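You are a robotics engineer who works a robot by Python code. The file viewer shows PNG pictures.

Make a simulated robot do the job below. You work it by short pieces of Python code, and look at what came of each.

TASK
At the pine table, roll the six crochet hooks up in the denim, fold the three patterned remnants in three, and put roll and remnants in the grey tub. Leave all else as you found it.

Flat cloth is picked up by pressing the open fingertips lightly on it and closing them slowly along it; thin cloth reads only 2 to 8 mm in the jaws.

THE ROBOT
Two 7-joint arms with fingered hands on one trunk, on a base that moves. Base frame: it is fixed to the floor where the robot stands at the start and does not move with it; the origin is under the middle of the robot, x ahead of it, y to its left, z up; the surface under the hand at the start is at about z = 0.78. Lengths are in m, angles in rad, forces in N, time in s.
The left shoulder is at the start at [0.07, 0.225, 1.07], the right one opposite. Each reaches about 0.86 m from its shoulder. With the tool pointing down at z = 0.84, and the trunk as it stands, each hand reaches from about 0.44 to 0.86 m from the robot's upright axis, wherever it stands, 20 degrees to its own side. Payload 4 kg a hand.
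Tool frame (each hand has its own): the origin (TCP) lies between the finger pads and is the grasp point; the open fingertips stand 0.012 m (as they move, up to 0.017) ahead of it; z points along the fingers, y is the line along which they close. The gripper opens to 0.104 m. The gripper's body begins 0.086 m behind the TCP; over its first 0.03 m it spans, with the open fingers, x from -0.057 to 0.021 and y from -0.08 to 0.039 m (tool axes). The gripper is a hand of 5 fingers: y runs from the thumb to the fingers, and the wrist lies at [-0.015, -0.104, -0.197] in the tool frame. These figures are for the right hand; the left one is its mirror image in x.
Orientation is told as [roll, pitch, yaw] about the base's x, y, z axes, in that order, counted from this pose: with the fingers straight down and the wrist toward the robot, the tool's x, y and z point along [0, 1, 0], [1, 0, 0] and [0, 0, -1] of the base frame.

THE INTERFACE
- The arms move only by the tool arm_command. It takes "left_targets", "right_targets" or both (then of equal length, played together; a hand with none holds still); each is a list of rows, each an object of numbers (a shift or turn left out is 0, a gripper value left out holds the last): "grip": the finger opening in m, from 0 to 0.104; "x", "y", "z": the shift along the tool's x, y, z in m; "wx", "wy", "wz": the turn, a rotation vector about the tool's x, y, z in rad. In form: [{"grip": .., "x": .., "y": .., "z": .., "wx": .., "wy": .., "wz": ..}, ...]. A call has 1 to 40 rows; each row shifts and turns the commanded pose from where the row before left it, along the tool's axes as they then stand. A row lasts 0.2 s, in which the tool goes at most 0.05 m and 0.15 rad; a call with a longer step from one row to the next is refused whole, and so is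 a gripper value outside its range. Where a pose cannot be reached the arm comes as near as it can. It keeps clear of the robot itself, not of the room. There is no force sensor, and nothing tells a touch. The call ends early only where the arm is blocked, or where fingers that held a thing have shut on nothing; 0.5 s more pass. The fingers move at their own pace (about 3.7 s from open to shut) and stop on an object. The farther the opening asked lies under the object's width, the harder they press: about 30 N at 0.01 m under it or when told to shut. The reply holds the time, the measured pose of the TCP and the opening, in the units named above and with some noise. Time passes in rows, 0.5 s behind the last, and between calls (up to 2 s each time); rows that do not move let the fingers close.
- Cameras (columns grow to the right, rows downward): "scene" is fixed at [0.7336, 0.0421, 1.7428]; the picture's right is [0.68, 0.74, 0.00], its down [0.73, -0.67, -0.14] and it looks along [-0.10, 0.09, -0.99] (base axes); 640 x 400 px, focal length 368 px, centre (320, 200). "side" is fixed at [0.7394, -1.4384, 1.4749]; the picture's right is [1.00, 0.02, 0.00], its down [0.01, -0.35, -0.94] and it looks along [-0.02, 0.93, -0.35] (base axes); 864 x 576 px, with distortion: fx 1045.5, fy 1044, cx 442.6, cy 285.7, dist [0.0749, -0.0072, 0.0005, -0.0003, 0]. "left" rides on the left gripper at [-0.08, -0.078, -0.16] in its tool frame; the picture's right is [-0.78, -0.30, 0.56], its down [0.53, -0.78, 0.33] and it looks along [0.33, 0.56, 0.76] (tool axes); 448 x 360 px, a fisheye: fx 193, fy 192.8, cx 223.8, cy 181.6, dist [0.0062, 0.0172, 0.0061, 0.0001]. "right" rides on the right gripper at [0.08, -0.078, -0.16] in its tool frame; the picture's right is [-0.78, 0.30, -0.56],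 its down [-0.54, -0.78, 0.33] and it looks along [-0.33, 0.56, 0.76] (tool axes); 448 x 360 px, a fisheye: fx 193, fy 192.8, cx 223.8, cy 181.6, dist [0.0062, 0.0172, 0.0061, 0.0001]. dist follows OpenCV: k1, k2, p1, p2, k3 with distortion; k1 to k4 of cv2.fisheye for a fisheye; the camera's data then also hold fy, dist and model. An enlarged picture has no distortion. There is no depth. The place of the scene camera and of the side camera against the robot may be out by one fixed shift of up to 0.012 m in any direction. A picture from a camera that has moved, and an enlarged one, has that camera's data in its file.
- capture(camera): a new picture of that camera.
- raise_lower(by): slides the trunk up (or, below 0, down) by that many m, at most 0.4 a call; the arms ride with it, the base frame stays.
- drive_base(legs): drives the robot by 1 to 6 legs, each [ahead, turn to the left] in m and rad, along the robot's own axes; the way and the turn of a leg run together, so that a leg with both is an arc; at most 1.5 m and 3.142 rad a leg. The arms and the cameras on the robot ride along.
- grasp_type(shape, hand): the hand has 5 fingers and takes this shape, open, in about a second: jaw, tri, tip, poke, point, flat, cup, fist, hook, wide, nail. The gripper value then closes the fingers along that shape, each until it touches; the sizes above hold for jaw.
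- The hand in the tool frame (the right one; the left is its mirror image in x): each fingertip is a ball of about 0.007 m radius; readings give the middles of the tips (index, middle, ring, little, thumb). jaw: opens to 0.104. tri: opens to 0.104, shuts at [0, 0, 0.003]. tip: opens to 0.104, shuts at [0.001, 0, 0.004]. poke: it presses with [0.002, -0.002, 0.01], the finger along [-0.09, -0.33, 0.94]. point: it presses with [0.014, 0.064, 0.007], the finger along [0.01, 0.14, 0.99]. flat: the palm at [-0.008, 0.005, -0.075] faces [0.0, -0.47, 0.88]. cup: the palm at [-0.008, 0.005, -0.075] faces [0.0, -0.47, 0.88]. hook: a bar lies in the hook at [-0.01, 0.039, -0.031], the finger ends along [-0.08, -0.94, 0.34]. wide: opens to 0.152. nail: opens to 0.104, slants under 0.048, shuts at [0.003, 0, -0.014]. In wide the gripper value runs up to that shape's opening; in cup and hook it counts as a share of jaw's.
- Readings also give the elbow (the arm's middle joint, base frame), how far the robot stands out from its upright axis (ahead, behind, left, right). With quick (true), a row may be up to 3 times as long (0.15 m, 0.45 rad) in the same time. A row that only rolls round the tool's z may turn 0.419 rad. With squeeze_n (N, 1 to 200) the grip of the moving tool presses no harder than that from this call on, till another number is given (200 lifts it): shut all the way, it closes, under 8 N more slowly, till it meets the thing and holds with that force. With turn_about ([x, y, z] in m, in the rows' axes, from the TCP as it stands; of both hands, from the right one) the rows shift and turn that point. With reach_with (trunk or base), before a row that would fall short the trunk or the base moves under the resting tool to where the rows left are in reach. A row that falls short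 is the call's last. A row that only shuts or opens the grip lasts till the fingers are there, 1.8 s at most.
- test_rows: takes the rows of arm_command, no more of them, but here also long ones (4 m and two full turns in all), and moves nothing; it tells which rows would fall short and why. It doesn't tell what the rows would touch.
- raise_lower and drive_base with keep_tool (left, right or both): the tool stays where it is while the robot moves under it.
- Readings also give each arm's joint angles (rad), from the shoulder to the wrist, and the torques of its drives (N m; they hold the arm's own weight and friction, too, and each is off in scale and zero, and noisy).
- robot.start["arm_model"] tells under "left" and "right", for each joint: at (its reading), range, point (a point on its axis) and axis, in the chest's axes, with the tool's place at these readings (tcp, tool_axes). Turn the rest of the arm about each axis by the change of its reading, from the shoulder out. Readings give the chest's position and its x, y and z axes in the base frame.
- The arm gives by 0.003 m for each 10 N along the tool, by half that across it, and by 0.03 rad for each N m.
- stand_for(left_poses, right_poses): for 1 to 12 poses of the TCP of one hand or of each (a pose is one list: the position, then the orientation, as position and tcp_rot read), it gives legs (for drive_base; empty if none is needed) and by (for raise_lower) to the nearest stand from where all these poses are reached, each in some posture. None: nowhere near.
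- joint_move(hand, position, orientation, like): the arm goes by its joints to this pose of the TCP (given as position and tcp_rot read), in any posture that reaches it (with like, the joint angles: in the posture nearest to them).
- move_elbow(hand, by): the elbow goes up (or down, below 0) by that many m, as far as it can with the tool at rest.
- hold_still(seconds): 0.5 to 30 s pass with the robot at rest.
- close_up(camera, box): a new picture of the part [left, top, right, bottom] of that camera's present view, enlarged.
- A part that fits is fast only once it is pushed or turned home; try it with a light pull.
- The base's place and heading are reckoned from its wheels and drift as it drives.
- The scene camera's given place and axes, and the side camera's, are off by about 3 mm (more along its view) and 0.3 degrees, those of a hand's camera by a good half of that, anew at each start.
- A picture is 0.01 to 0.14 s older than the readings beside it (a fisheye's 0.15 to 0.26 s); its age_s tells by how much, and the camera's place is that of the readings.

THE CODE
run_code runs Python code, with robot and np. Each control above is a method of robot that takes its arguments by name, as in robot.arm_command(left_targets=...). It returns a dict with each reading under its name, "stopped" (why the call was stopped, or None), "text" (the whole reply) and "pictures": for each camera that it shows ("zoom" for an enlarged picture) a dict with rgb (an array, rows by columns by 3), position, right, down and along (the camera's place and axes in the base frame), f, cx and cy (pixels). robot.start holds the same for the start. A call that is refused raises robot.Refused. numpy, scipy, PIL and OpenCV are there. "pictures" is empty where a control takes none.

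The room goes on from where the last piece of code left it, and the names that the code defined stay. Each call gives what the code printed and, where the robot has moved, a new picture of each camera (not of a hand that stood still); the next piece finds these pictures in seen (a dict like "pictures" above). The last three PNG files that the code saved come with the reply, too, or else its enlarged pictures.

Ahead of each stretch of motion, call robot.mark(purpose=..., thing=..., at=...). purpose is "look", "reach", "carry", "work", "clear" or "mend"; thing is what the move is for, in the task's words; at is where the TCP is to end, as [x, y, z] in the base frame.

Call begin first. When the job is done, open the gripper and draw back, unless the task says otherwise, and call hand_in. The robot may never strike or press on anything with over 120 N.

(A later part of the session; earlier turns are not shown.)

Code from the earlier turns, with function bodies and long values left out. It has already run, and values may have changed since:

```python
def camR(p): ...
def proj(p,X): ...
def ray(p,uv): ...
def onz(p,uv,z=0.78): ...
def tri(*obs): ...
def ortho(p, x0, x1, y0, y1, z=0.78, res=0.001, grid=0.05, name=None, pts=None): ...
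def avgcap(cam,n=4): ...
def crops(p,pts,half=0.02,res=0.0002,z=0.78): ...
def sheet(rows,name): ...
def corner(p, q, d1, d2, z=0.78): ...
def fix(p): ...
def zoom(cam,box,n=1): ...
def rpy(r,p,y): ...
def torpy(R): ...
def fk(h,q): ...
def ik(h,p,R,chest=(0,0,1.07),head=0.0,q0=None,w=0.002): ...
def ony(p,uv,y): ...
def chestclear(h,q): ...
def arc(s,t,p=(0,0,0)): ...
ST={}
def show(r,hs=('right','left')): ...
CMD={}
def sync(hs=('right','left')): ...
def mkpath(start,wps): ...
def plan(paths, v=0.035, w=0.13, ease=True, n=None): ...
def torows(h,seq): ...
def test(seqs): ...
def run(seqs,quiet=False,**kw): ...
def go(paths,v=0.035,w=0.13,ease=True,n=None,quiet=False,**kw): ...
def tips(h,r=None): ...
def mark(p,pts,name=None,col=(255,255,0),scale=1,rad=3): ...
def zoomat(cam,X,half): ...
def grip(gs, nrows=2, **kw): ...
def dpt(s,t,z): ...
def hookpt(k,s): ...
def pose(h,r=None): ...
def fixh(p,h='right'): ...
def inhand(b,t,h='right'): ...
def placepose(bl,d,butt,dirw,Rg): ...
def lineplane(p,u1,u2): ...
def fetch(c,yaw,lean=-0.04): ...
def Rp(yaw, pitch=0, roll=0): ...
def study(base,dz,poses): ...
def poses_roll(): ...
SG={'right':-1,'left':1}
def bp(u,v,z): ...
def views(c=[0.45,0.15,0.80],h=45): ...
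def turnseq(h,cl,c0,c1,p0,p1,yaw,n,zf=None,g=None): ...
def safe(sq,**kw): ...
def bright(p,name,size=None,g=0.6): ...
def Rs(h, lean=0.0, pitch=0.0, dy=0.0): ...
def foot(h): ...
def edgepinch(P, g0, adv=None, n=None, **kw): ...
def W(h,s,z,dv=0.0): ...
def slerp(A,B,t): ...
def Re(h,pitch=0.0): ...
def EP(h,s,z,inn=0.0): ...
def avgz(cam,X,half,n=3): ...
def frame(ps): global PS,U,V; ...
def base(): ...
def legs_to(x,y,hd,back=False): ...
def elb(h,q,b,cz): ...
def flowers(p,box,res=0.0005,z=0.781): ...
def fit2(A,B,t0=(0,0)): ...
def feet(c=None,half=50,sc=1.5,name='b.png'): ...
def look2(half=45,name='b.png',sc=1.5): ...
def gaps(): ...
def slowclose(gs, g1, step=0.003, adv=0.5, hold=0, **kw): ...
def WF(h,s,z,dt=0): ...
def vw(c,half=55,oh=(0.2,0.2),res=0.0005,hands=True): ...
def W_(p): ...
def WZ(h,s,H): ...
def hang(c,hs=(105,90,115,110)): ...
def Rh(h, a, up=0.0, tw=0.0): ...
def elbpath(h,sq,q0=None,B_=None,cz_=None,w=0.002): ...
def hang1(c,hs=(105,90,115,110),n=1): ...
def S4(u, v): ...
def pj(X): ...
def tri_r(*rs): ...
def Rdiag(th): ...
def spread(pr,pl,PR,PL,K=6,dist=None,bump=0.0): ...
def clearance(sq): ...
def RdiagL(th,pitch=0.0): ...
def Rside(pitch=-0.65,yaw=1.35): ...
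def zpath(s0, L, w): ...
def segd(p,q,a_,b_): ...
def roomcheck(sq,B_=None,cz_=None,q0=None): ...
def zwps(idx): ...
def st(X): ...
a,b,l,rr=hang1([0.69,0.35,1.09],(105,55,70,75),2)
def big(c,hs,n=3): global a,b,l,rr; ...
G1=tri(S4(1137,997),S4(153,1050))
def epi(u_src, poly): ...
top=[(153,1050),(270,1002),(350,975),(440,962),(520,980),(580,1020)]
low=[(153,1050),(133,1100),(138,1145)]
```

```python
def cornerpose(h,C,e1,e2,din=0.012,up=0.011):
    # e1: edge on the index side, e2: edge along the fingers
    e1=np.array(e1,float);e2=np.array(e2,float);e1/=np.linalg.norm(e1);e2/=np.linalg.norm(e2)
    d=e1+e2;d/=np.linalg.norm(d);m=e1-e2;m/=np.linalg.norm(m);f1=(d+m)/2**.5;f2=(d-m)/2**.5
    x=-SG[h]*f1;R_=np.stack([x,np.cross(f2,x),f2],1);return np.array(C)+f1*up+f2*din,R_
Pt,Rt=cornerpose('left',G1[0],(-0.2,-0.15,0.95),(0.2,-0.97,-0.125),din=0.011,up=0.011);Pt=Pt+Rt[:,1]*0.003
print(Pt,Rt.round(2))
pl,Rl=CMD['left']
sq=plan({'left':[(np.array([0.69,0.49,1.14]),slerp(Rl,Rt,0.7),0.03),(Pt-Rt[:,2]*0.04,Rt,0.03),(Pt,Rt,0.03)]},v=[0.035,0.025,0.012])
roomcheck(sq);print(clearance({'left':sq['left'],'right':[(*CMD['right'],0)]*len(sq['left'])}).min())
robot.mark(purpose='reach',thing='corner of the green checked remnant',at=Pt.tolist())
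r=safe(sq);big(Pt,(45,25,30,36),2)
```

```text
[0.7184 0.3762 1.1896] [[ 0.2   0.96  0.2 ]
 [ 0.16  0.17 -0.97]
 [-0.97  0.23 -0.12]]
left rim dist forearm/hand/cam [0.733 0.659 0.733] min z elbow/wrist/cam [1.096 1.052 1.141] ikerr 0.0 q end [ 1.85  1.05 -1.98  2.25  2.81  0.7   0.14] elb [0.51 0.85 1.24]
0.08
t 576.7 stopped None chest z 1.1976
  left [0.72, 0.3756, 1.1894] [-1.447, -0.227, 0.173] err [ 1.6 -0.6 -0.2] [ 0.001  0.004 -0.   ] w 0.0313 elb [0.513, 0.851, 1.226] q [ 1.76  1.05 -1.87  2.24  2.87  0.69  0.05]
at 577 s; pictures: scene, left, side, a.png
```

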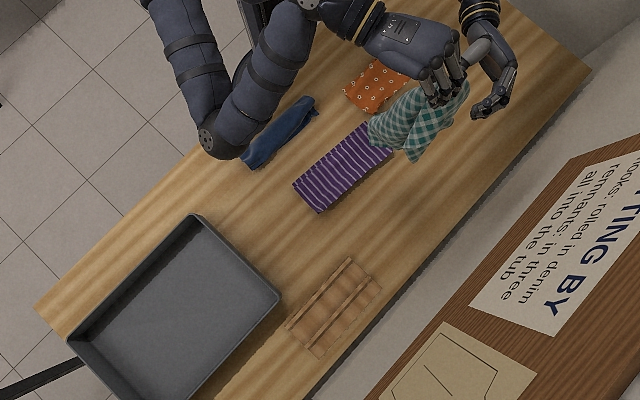

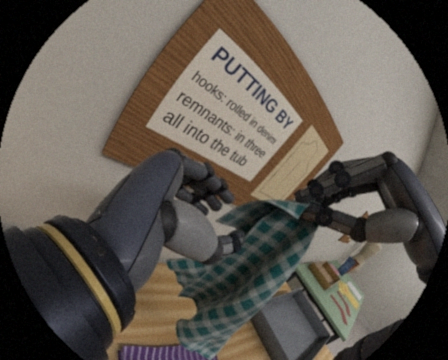

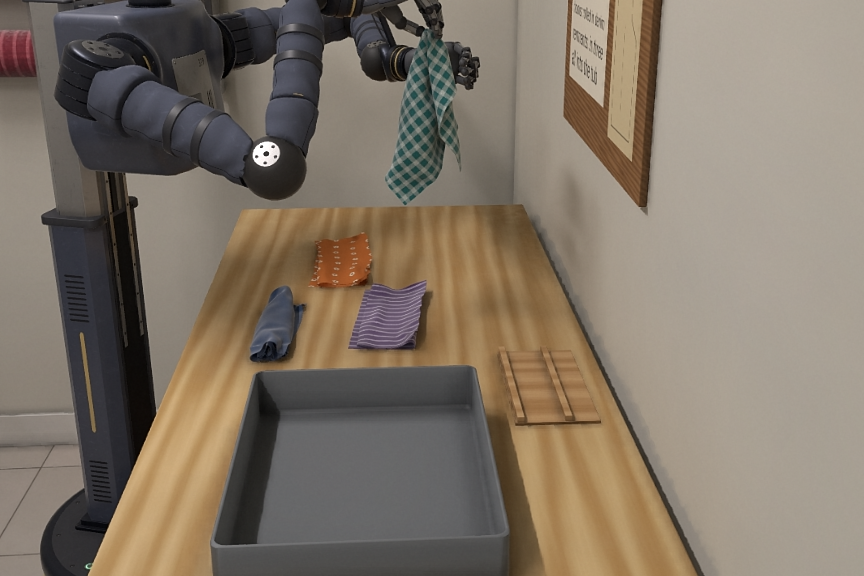

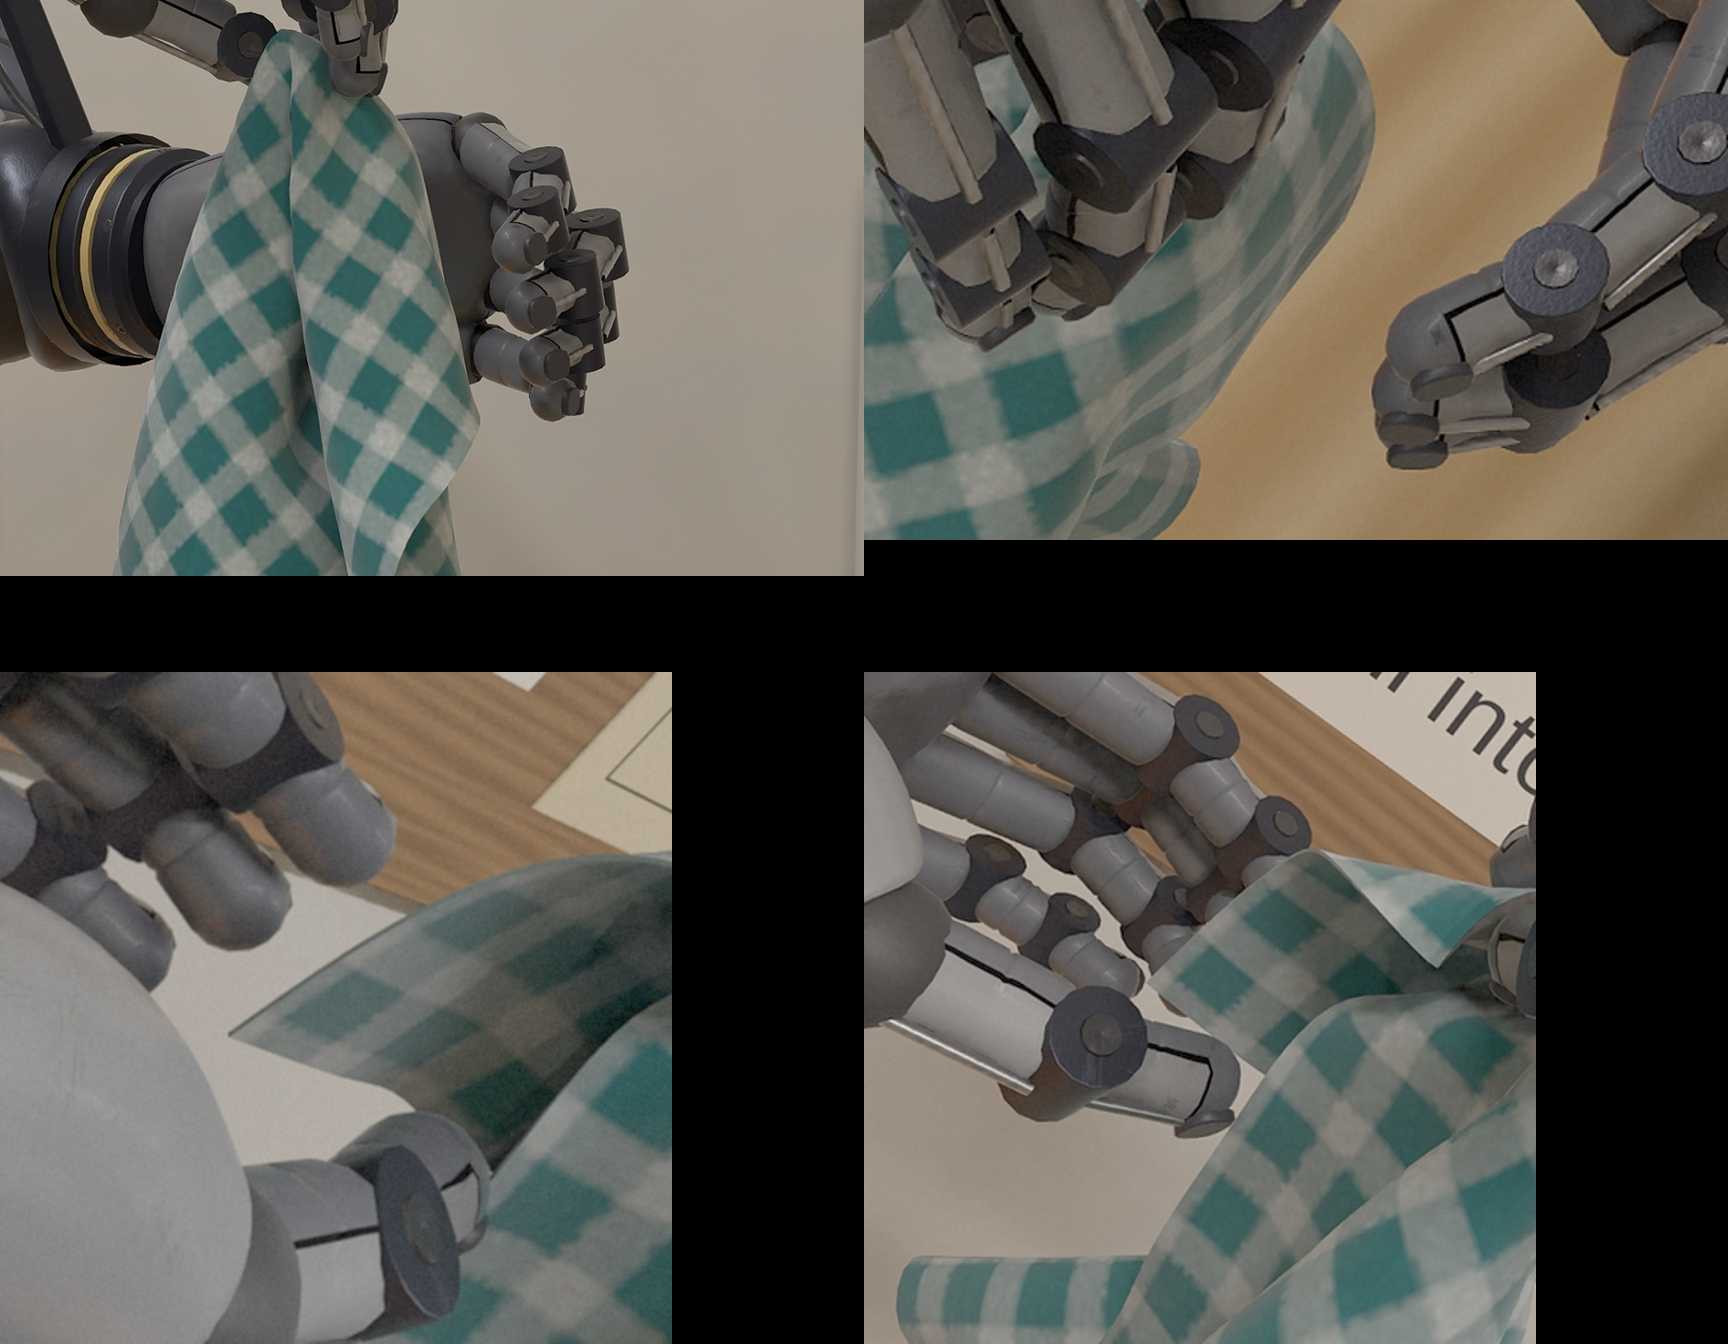

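```python
robot.mark(purpose='reach',thing='corner of the green checked remnant (pinch)',at=Pt.tolist())
p0,R0=CMD['left']
r=run({'left':[(p0-R0[:,1]*0.002+R0[:,2]*0.001,R0,0.0)]+[(p0-R0[:,1]*0.002+R0[:,2]*0.001,R0,0.0)]*2},squeeze_n=25);gaps()
big(Pt,(45,25,30,36),2)
pr,Rr=CMD['right'];pl,Rl=CMD['left']
RL1=Rp(-0.95,-0.8);PL1=np.array([0.70,0.39,1.255]);RRw=Rh('right',1.45,-0.15);PRw=np.array([0.69,0.20,1.04])
wp={'right':[(pr+[-0.002,-0.004,0.006],Rr,0.036),(pr+[-0.015,-0.05,0.025],Rr,0.036),(np.array([0.675,0.21,1.22]),slerp(Rr,RRw,0.35),0.036),(PRw,RRw,0.036)],
    'left':[(pl,Rl,0.0),(pl+[0,0.003,0.002],Rl,0.0),(pl+[-0.005,0.01,0.025],slerp(Rl,RL1,0.3),0.0),(PL1,RL1,0.0)]}
sq=plan(wp,v=[0.0015,0.02,0.03,0.03],w=0.11);print(len(sq['left']),test(sq));roomcheck(sq);print(clearance(sq))
```

```text
t 577.8 stopped None chest z 1.1976
  left [0.7178, 0.3745, 1.1886] [-1.447, -0.227, 0.173] err [ 1.1 -0.4 -0.5] [ 0.001  0.004 -0.   ] w 0.0104 elb [0.514, 0.85, 1.226] q [ 1.76  1.04 -1.87  2.24  2.87  0.7   0.05]
right i-t 0.0118 m-t 0.0146 w 0.0
left i-t 0.0263 m-t 0.0268 w 0.0104
22 every row is in reach
left fingertips at the last pose, as now bent (base frame): [[0.699, 0.381, 1.254], [0.711, 0.392, 1.252], [0.724, 0.406, 1.255], [0.732, 0.421, 1.265], [0.701, 0.393, 1.248]]
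right fingertips at the last pose, as now bent (base frame): [[0.694, 0.204, 1.045], [0.692, 0.202, 1.028], [0.69, 0.195, 1.012], [0.691, 0.181, 1.0], [0.683, 0.203, 1.04]]
right rim dist forearm/hand/cam [0.209 0.24  0.24 ] min z elbow/wrist/cam [0.907 1.055 1.143] ikerr 0.0 q end [ 0.39  0.22  0.02  1.74  1.37 -1.17  0.59] elb [0.3  0.08 0.91]
left rim dist forearm/hand/cam [0.731 0.657 0.731] min z elbow/wrist/cam [1.243 1.174 1.268] ikerr 0.002 q end [ 2.69  0.89 -2.52  2.15  2.81  0.2  -0.66] elb [0.44 0.84 1.39]
[0.079 0.08  0.081 0.083 0.085 0.091 0.111 0.131 0.142 0.153 0.164 0.175 0.179 0.183 0.189 0.197 0.208 0.222 0.237 0.256 0.276 0.287]
at 584 s; pictures: scene, left, side, a.png
```

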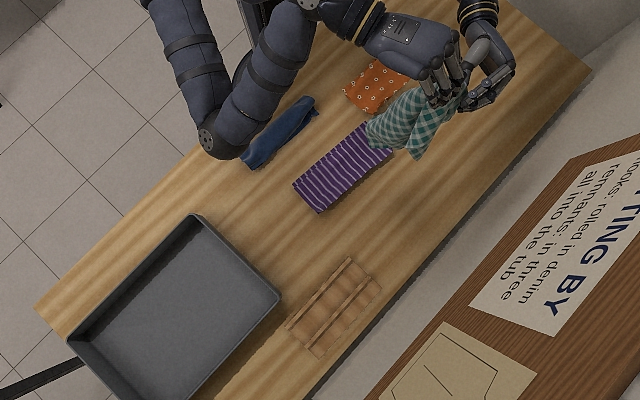

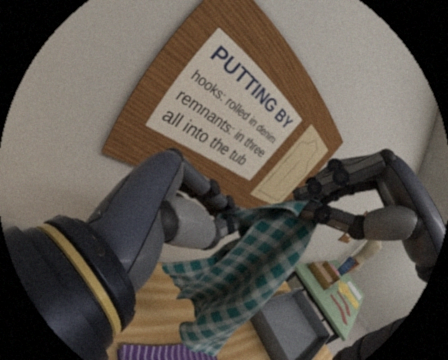

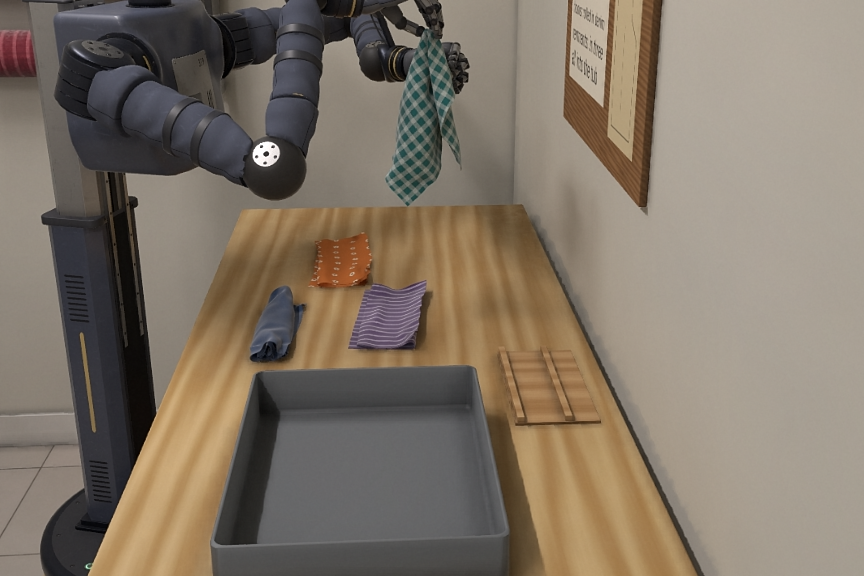

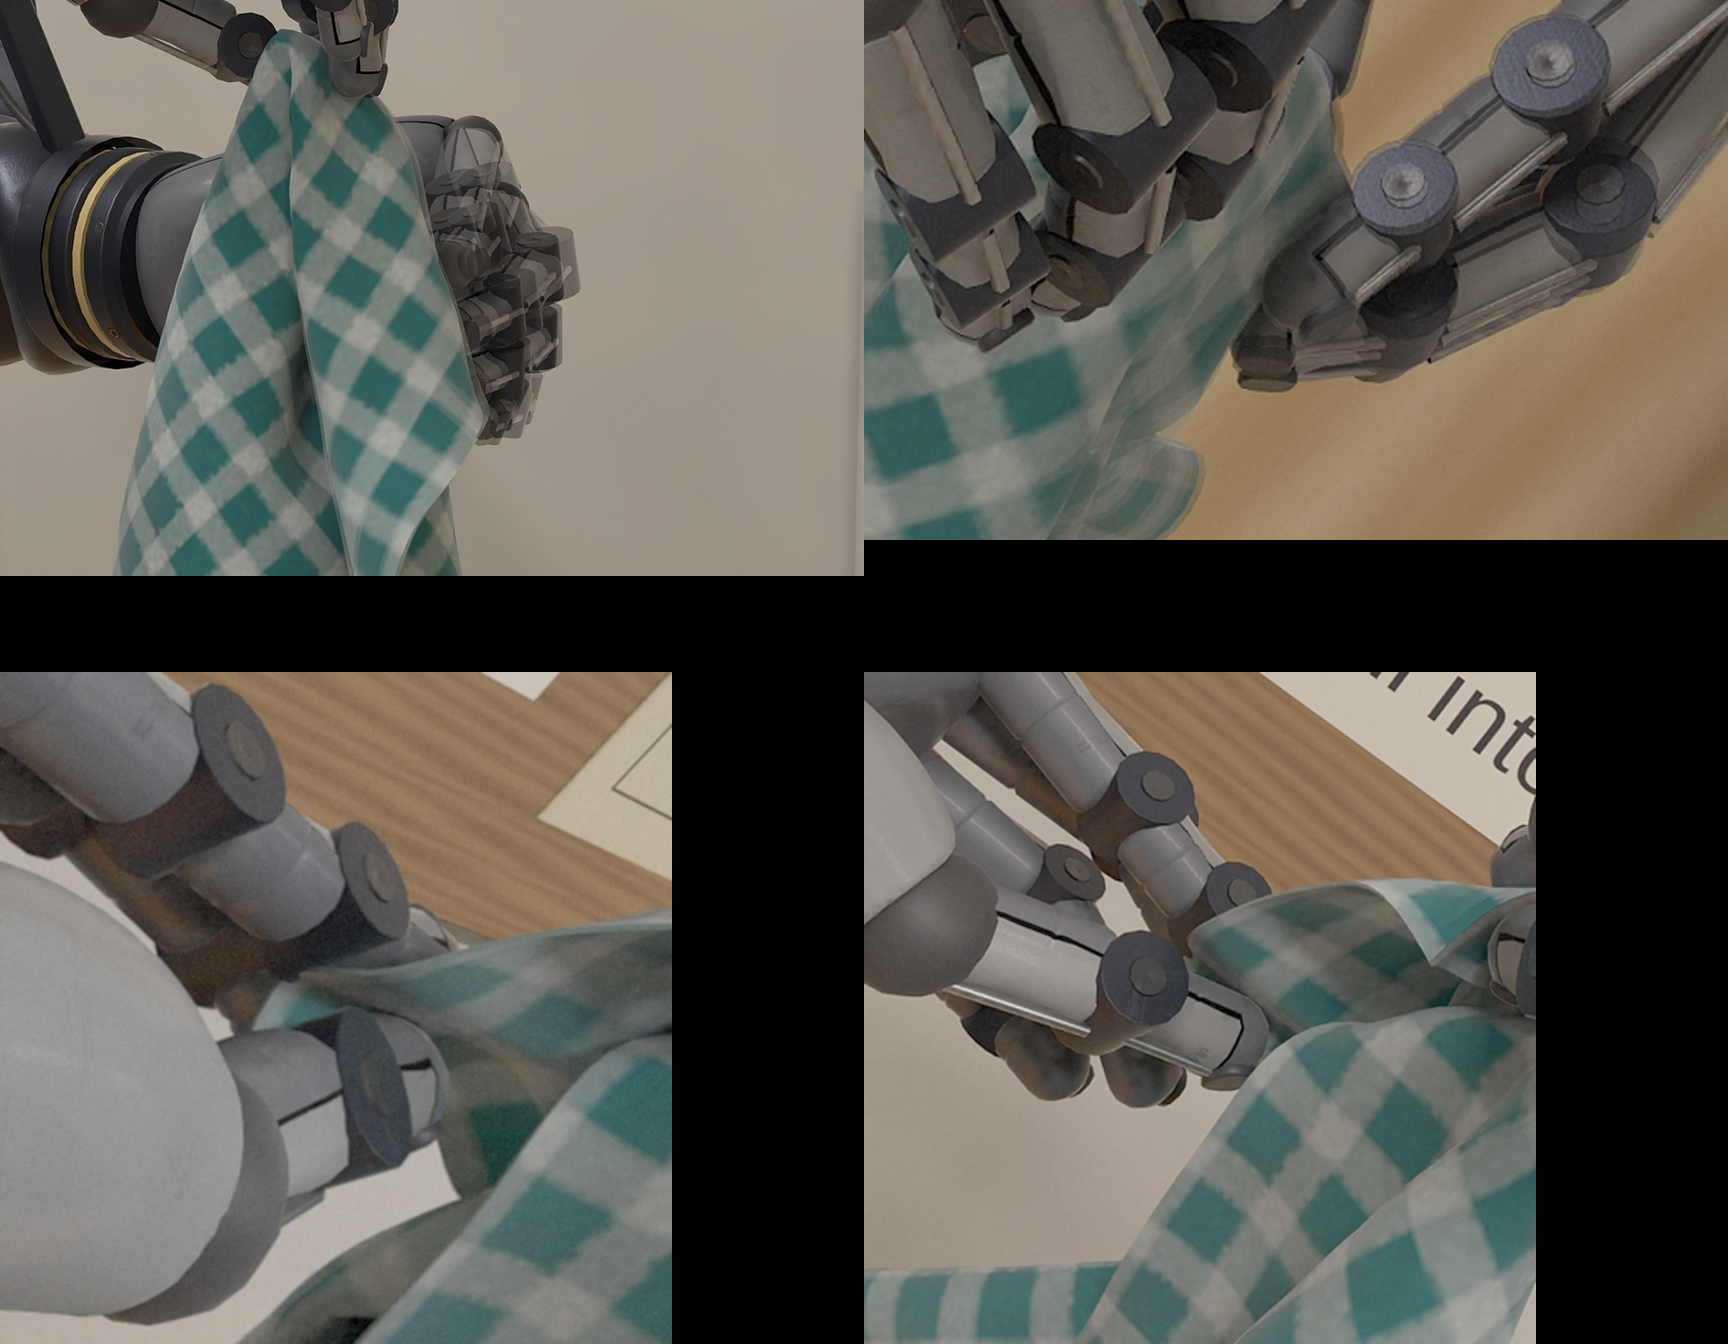

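```python
robot.mark(purpose='reach',thing='second corner of the green checked remnant',at=PRw.tolist())
r=safe(sq);gaps()
r=robot.hold_still(seconds=2);ST['r']=r
big([0.70,0.37,1.06],(140,80,120,110),1)
```

```text
t 590.5 stopped None chest z 1.1991
  right [0.6902, 0.1994, 1.0397] [1.426, -0.002, -0.114] err [ 0.2 -0.6 -0.3] [ 0.005 -0.003  0.007] w 0.036 elb [0.292, 0.069, 0.912] q [ 0.4   0.26 -0.01  1.72  1.42 -1.14  0.57]
  left [0.7012, 0.3896, 1.2544] [0.002, -0.799, -0.948] err [ 1.2 -0.4 -0.6] [ 0.002 -0.001  0.003] w 0.0 elb [0.435, 0.829, 1.402] q [ 2.72  0.84 -2.55  2.16  2.82  0.23 -0.63]
right i-t 0.0505 m-t 0.0522 w 0.036
left i-t 0.0129 m-t 0.0104 w 0.0
at 594 s; pictures: scene, right, left, side, a.png
```

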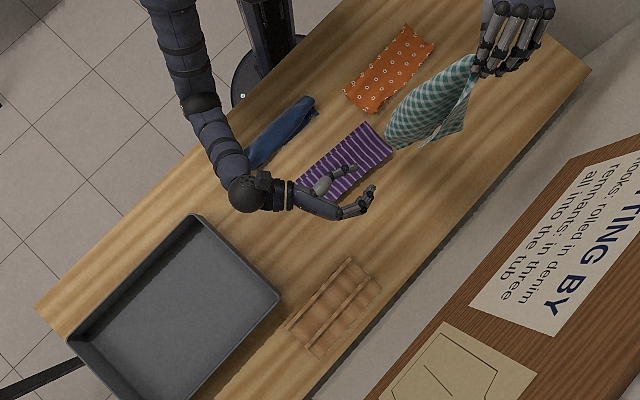

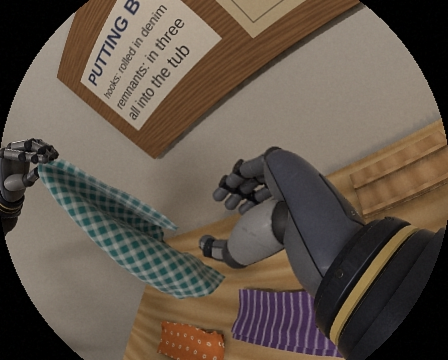

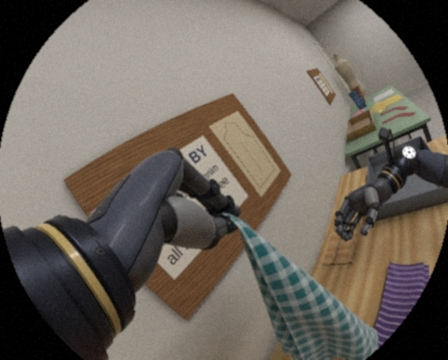

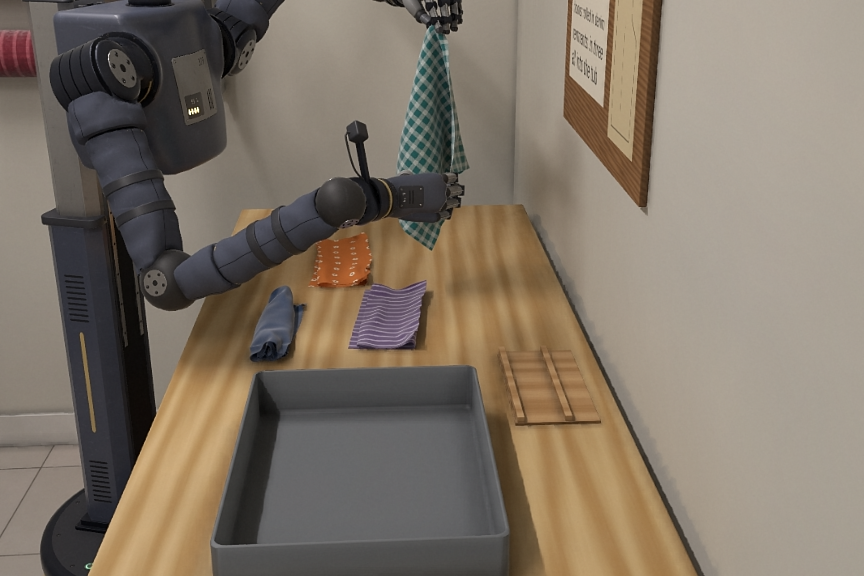

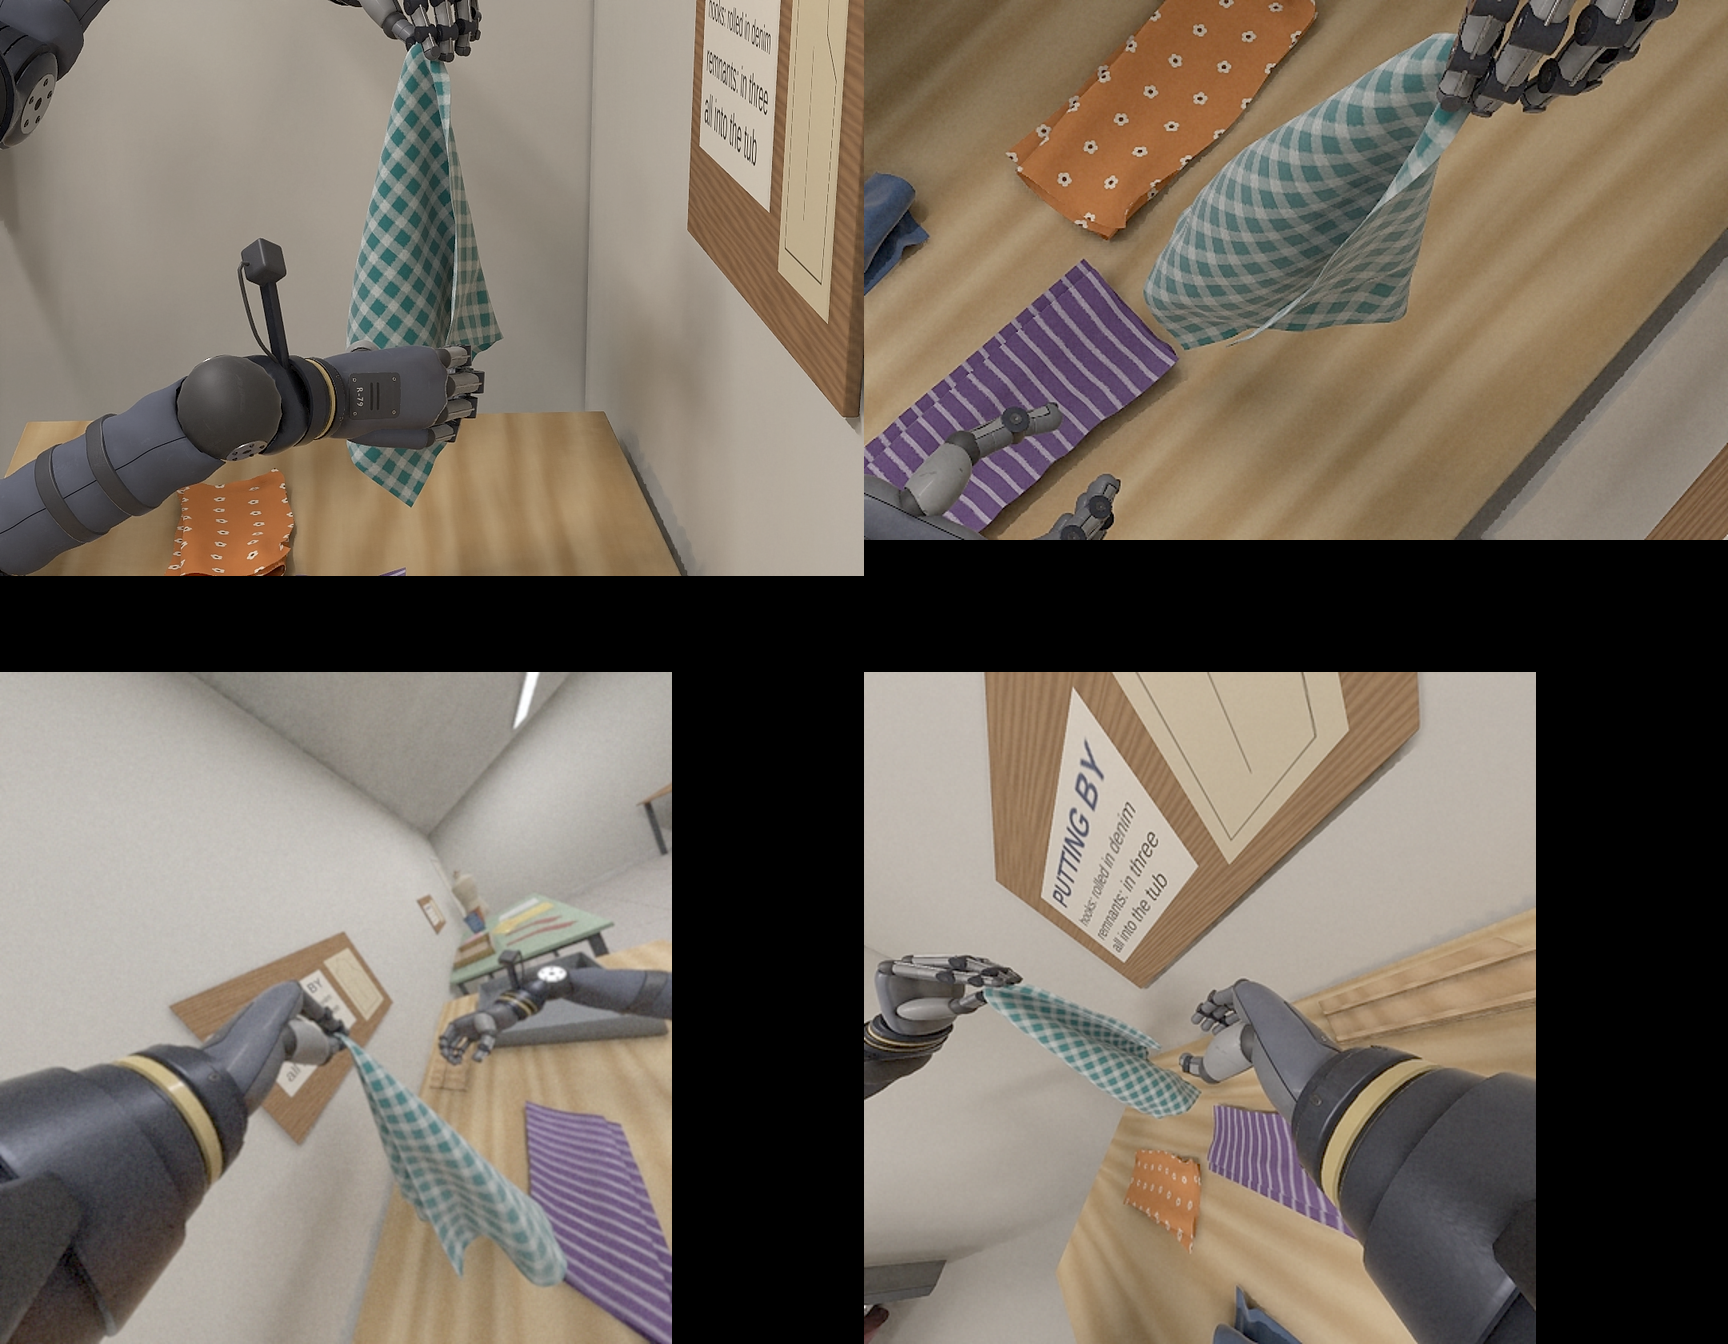

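```python
big([0.71,0.33,1.02],(55,30,45,40),3)
```

```text
at 594 s; pictures: a.png
```

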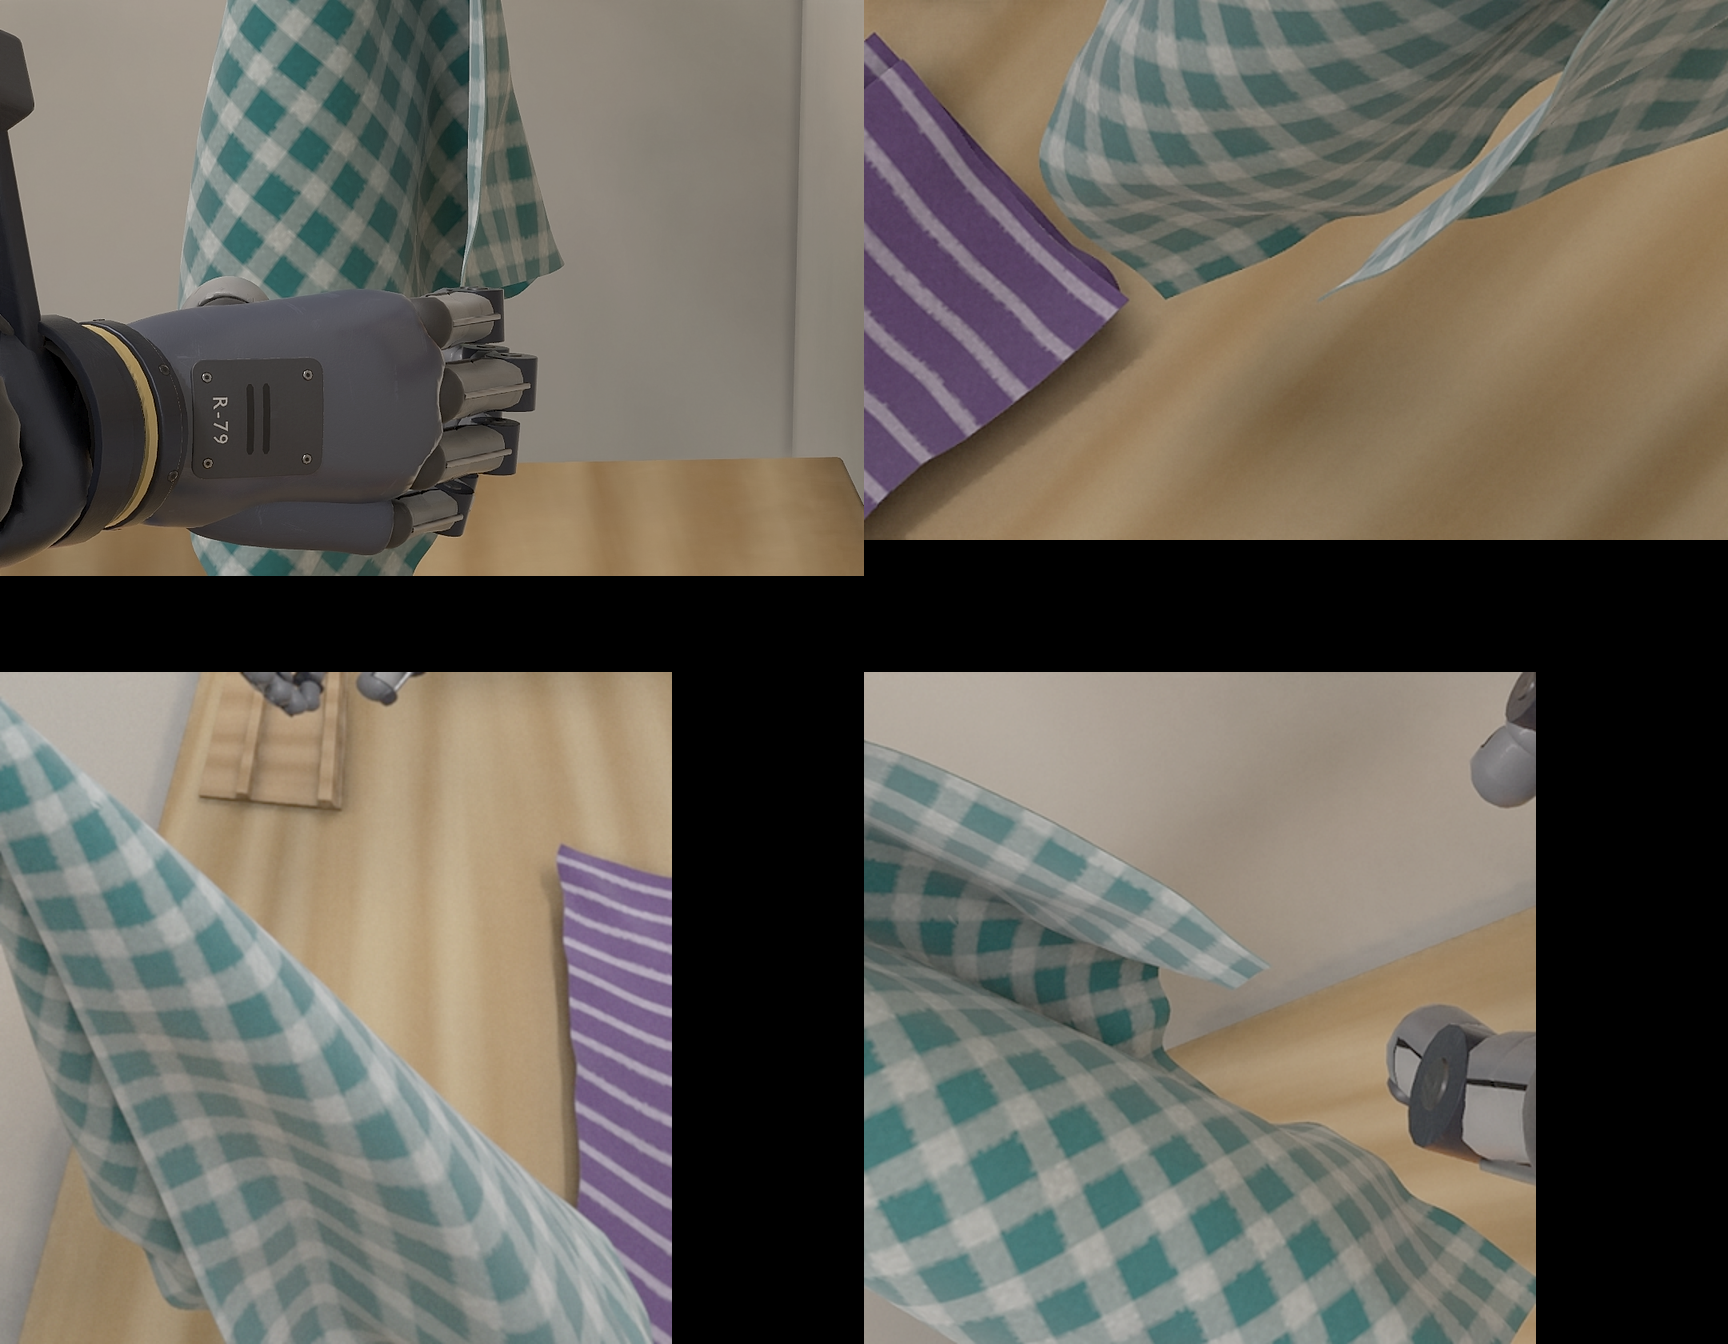

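```python
G2=tri(S4(1317,300),S4(1272,968));print('G2',G2,pj(G2[0]),np.linalg.norm(G2[0]-CMD['left'][0]))
sc_up=[(1317,300),(1350,278),(1400,225),(1470,168),(1550,100)];sc_lo=[(1317,300),(1370,280),(1420,248),(1470,210),(1525,150)]
for u in [(1225,930),(1170,888),(1080,830)]: print(u,'up',epi(u,sc_up),'lo',epi(u,sc_lo))
for u in [(1238,988),(1200,980),(1160,966)]: print(u,'up',epi(u,sc_up),'lo',epi(u,sc_lo))
for u in [(1225,930),(1170,888),(1080,830)]: print(u,'side',epi(u,[(462,285),(468,230),(470,150),(470,50),(470,0)]))
```

```text
G2 (array([0.7161, 0.3269, 1.0134]), [0.0007, 0.0007]) [(455, 305), (1317, 302), (236, 918), (1270, 969)] 0.25025645209673963
(1225, 930) up (0.0, array([0.716 , 0.3198, 1.033 ]), (np.float64(1317.0), np.float64(300.0))) lo (0.0, array([0.716 , 0.3198, 1.033 ]), (np.float64(1317.0), np.float64(300.0)))
(1170, 888) up (0.0, array([0.7173, 0.3183, 1.0517]), (np.float64(1338.6206896551723), np.float64(285.58620689655174))) lo (0.0, array([0.7212, 0.3266, 1.0488]), (np.float64(1375.1724137931035), np.float64(276.6896551724138)))
(1080, 830) up (0.0, array([0.7179, 0.3178, 1.0784]), (np.float64(1372.4137931034484), np.float64(254.24137931034483))) lo (0.0, array([0.7239, 0.3305, 1.0753]), (np.float64(1432.0689655172414), np.float64(238.82758620689654)))
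(1238, 988) up (0.0, array([0.7161, 0.3482, 1.0103]), (np.float64(1381.0344827586207), np.float64(245.10344827586206))) lo (0.0, array([0.7232, 0.3653, 1.0025]), (np.float64(1445.8620689655172), np.float64(228.3448275862069)))
(1200, 980) up (0.0, array([0.7161, 0.3565, 1.0183]), (np.float64(1416.896551724138), np.float64(211.24137931034483))) lo (0.0, array([0.7235, 0.3749, 1.0107]), (np.float64(1487.0689655172414), np.float64(191.3793103448276)))
(1160, 966) up (0.0, array([0.7171, 0.3646, 1.0279]), (np.float64(1457.9310344827586), np.float64(177.82758620689657))) lo (0.0, array([0.7229, 0.3795, 1.0224]), (np.float64(1515.5172413793102), np.float64(160.3448275862069)))
(1225, 930) side (0.0, array([0.7193, 0.3271, 1.0299]), (np.float64(465.1034482758621), np.float64(256.55172413793105)))
(1170, 888) side (0.0002, array([0.7205, 0.325 , 1.0495]), (np.float64(468.7586206896552), np.float64(199.6551724137931)))
(1080, 830) side (0.0002, array([0.7208, 0.324 , 1.0768]), (np.float64(470.0), np.float64(118.9655172413793)))
at 594 s; pictures: none, as the robot has not moved
```

```python
Pt,Rt=cornerpose('right',G2[0]+[0.001,0,0],(0.08,-0.03,1),(0.08,1,-0.05),din=0.011,up=0.011);print(Pt,Rt.round(2))
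sq=plan({'right':[(Pt-Rt[:,2]*0.045,Rt,0.034),(Pt,Rt,0.034)]},v=[0.028,0.012]);roomcheck(sq)
robot.mark(purpose='reach',thing='second corner of the green checked remnant',at=Pt.tolist())
r=safe(sq);big(Pt,(45,25,30,30),2)
```

```text
[0.7189 0.3379 1.0242] [[ 0.08  0.99  0.08]
 [ 0.01 -0.08  1.  ]
 [ 1.   -0.08 -0.01]]
right rim dist forearm/hand/cam [0.215 0.243 0.243] min z elbow/wrist/cam [0.899 1.02  1.112] ikerr 0.0 q end [ 0.38  0.   -0.21  1.67  1.22 -0.97  0.68] elb [0.31 0.15 0.9 ]
t 596.5 stopped None chest z 1.199
  right [0.7194, 0.3379, 1.0239] [1.56, 0.08, -0.08] err [ 0.5  0.  -0.3] [ 0.002 -0.002  0.004] w 0.0328 elb [0.312, 0.09, 0.914] q [ 0.44  0.21 -0.41  1.66  1.38 -0.76  0.75]
at 597 s; pictures: scene, right, side, a.png
```

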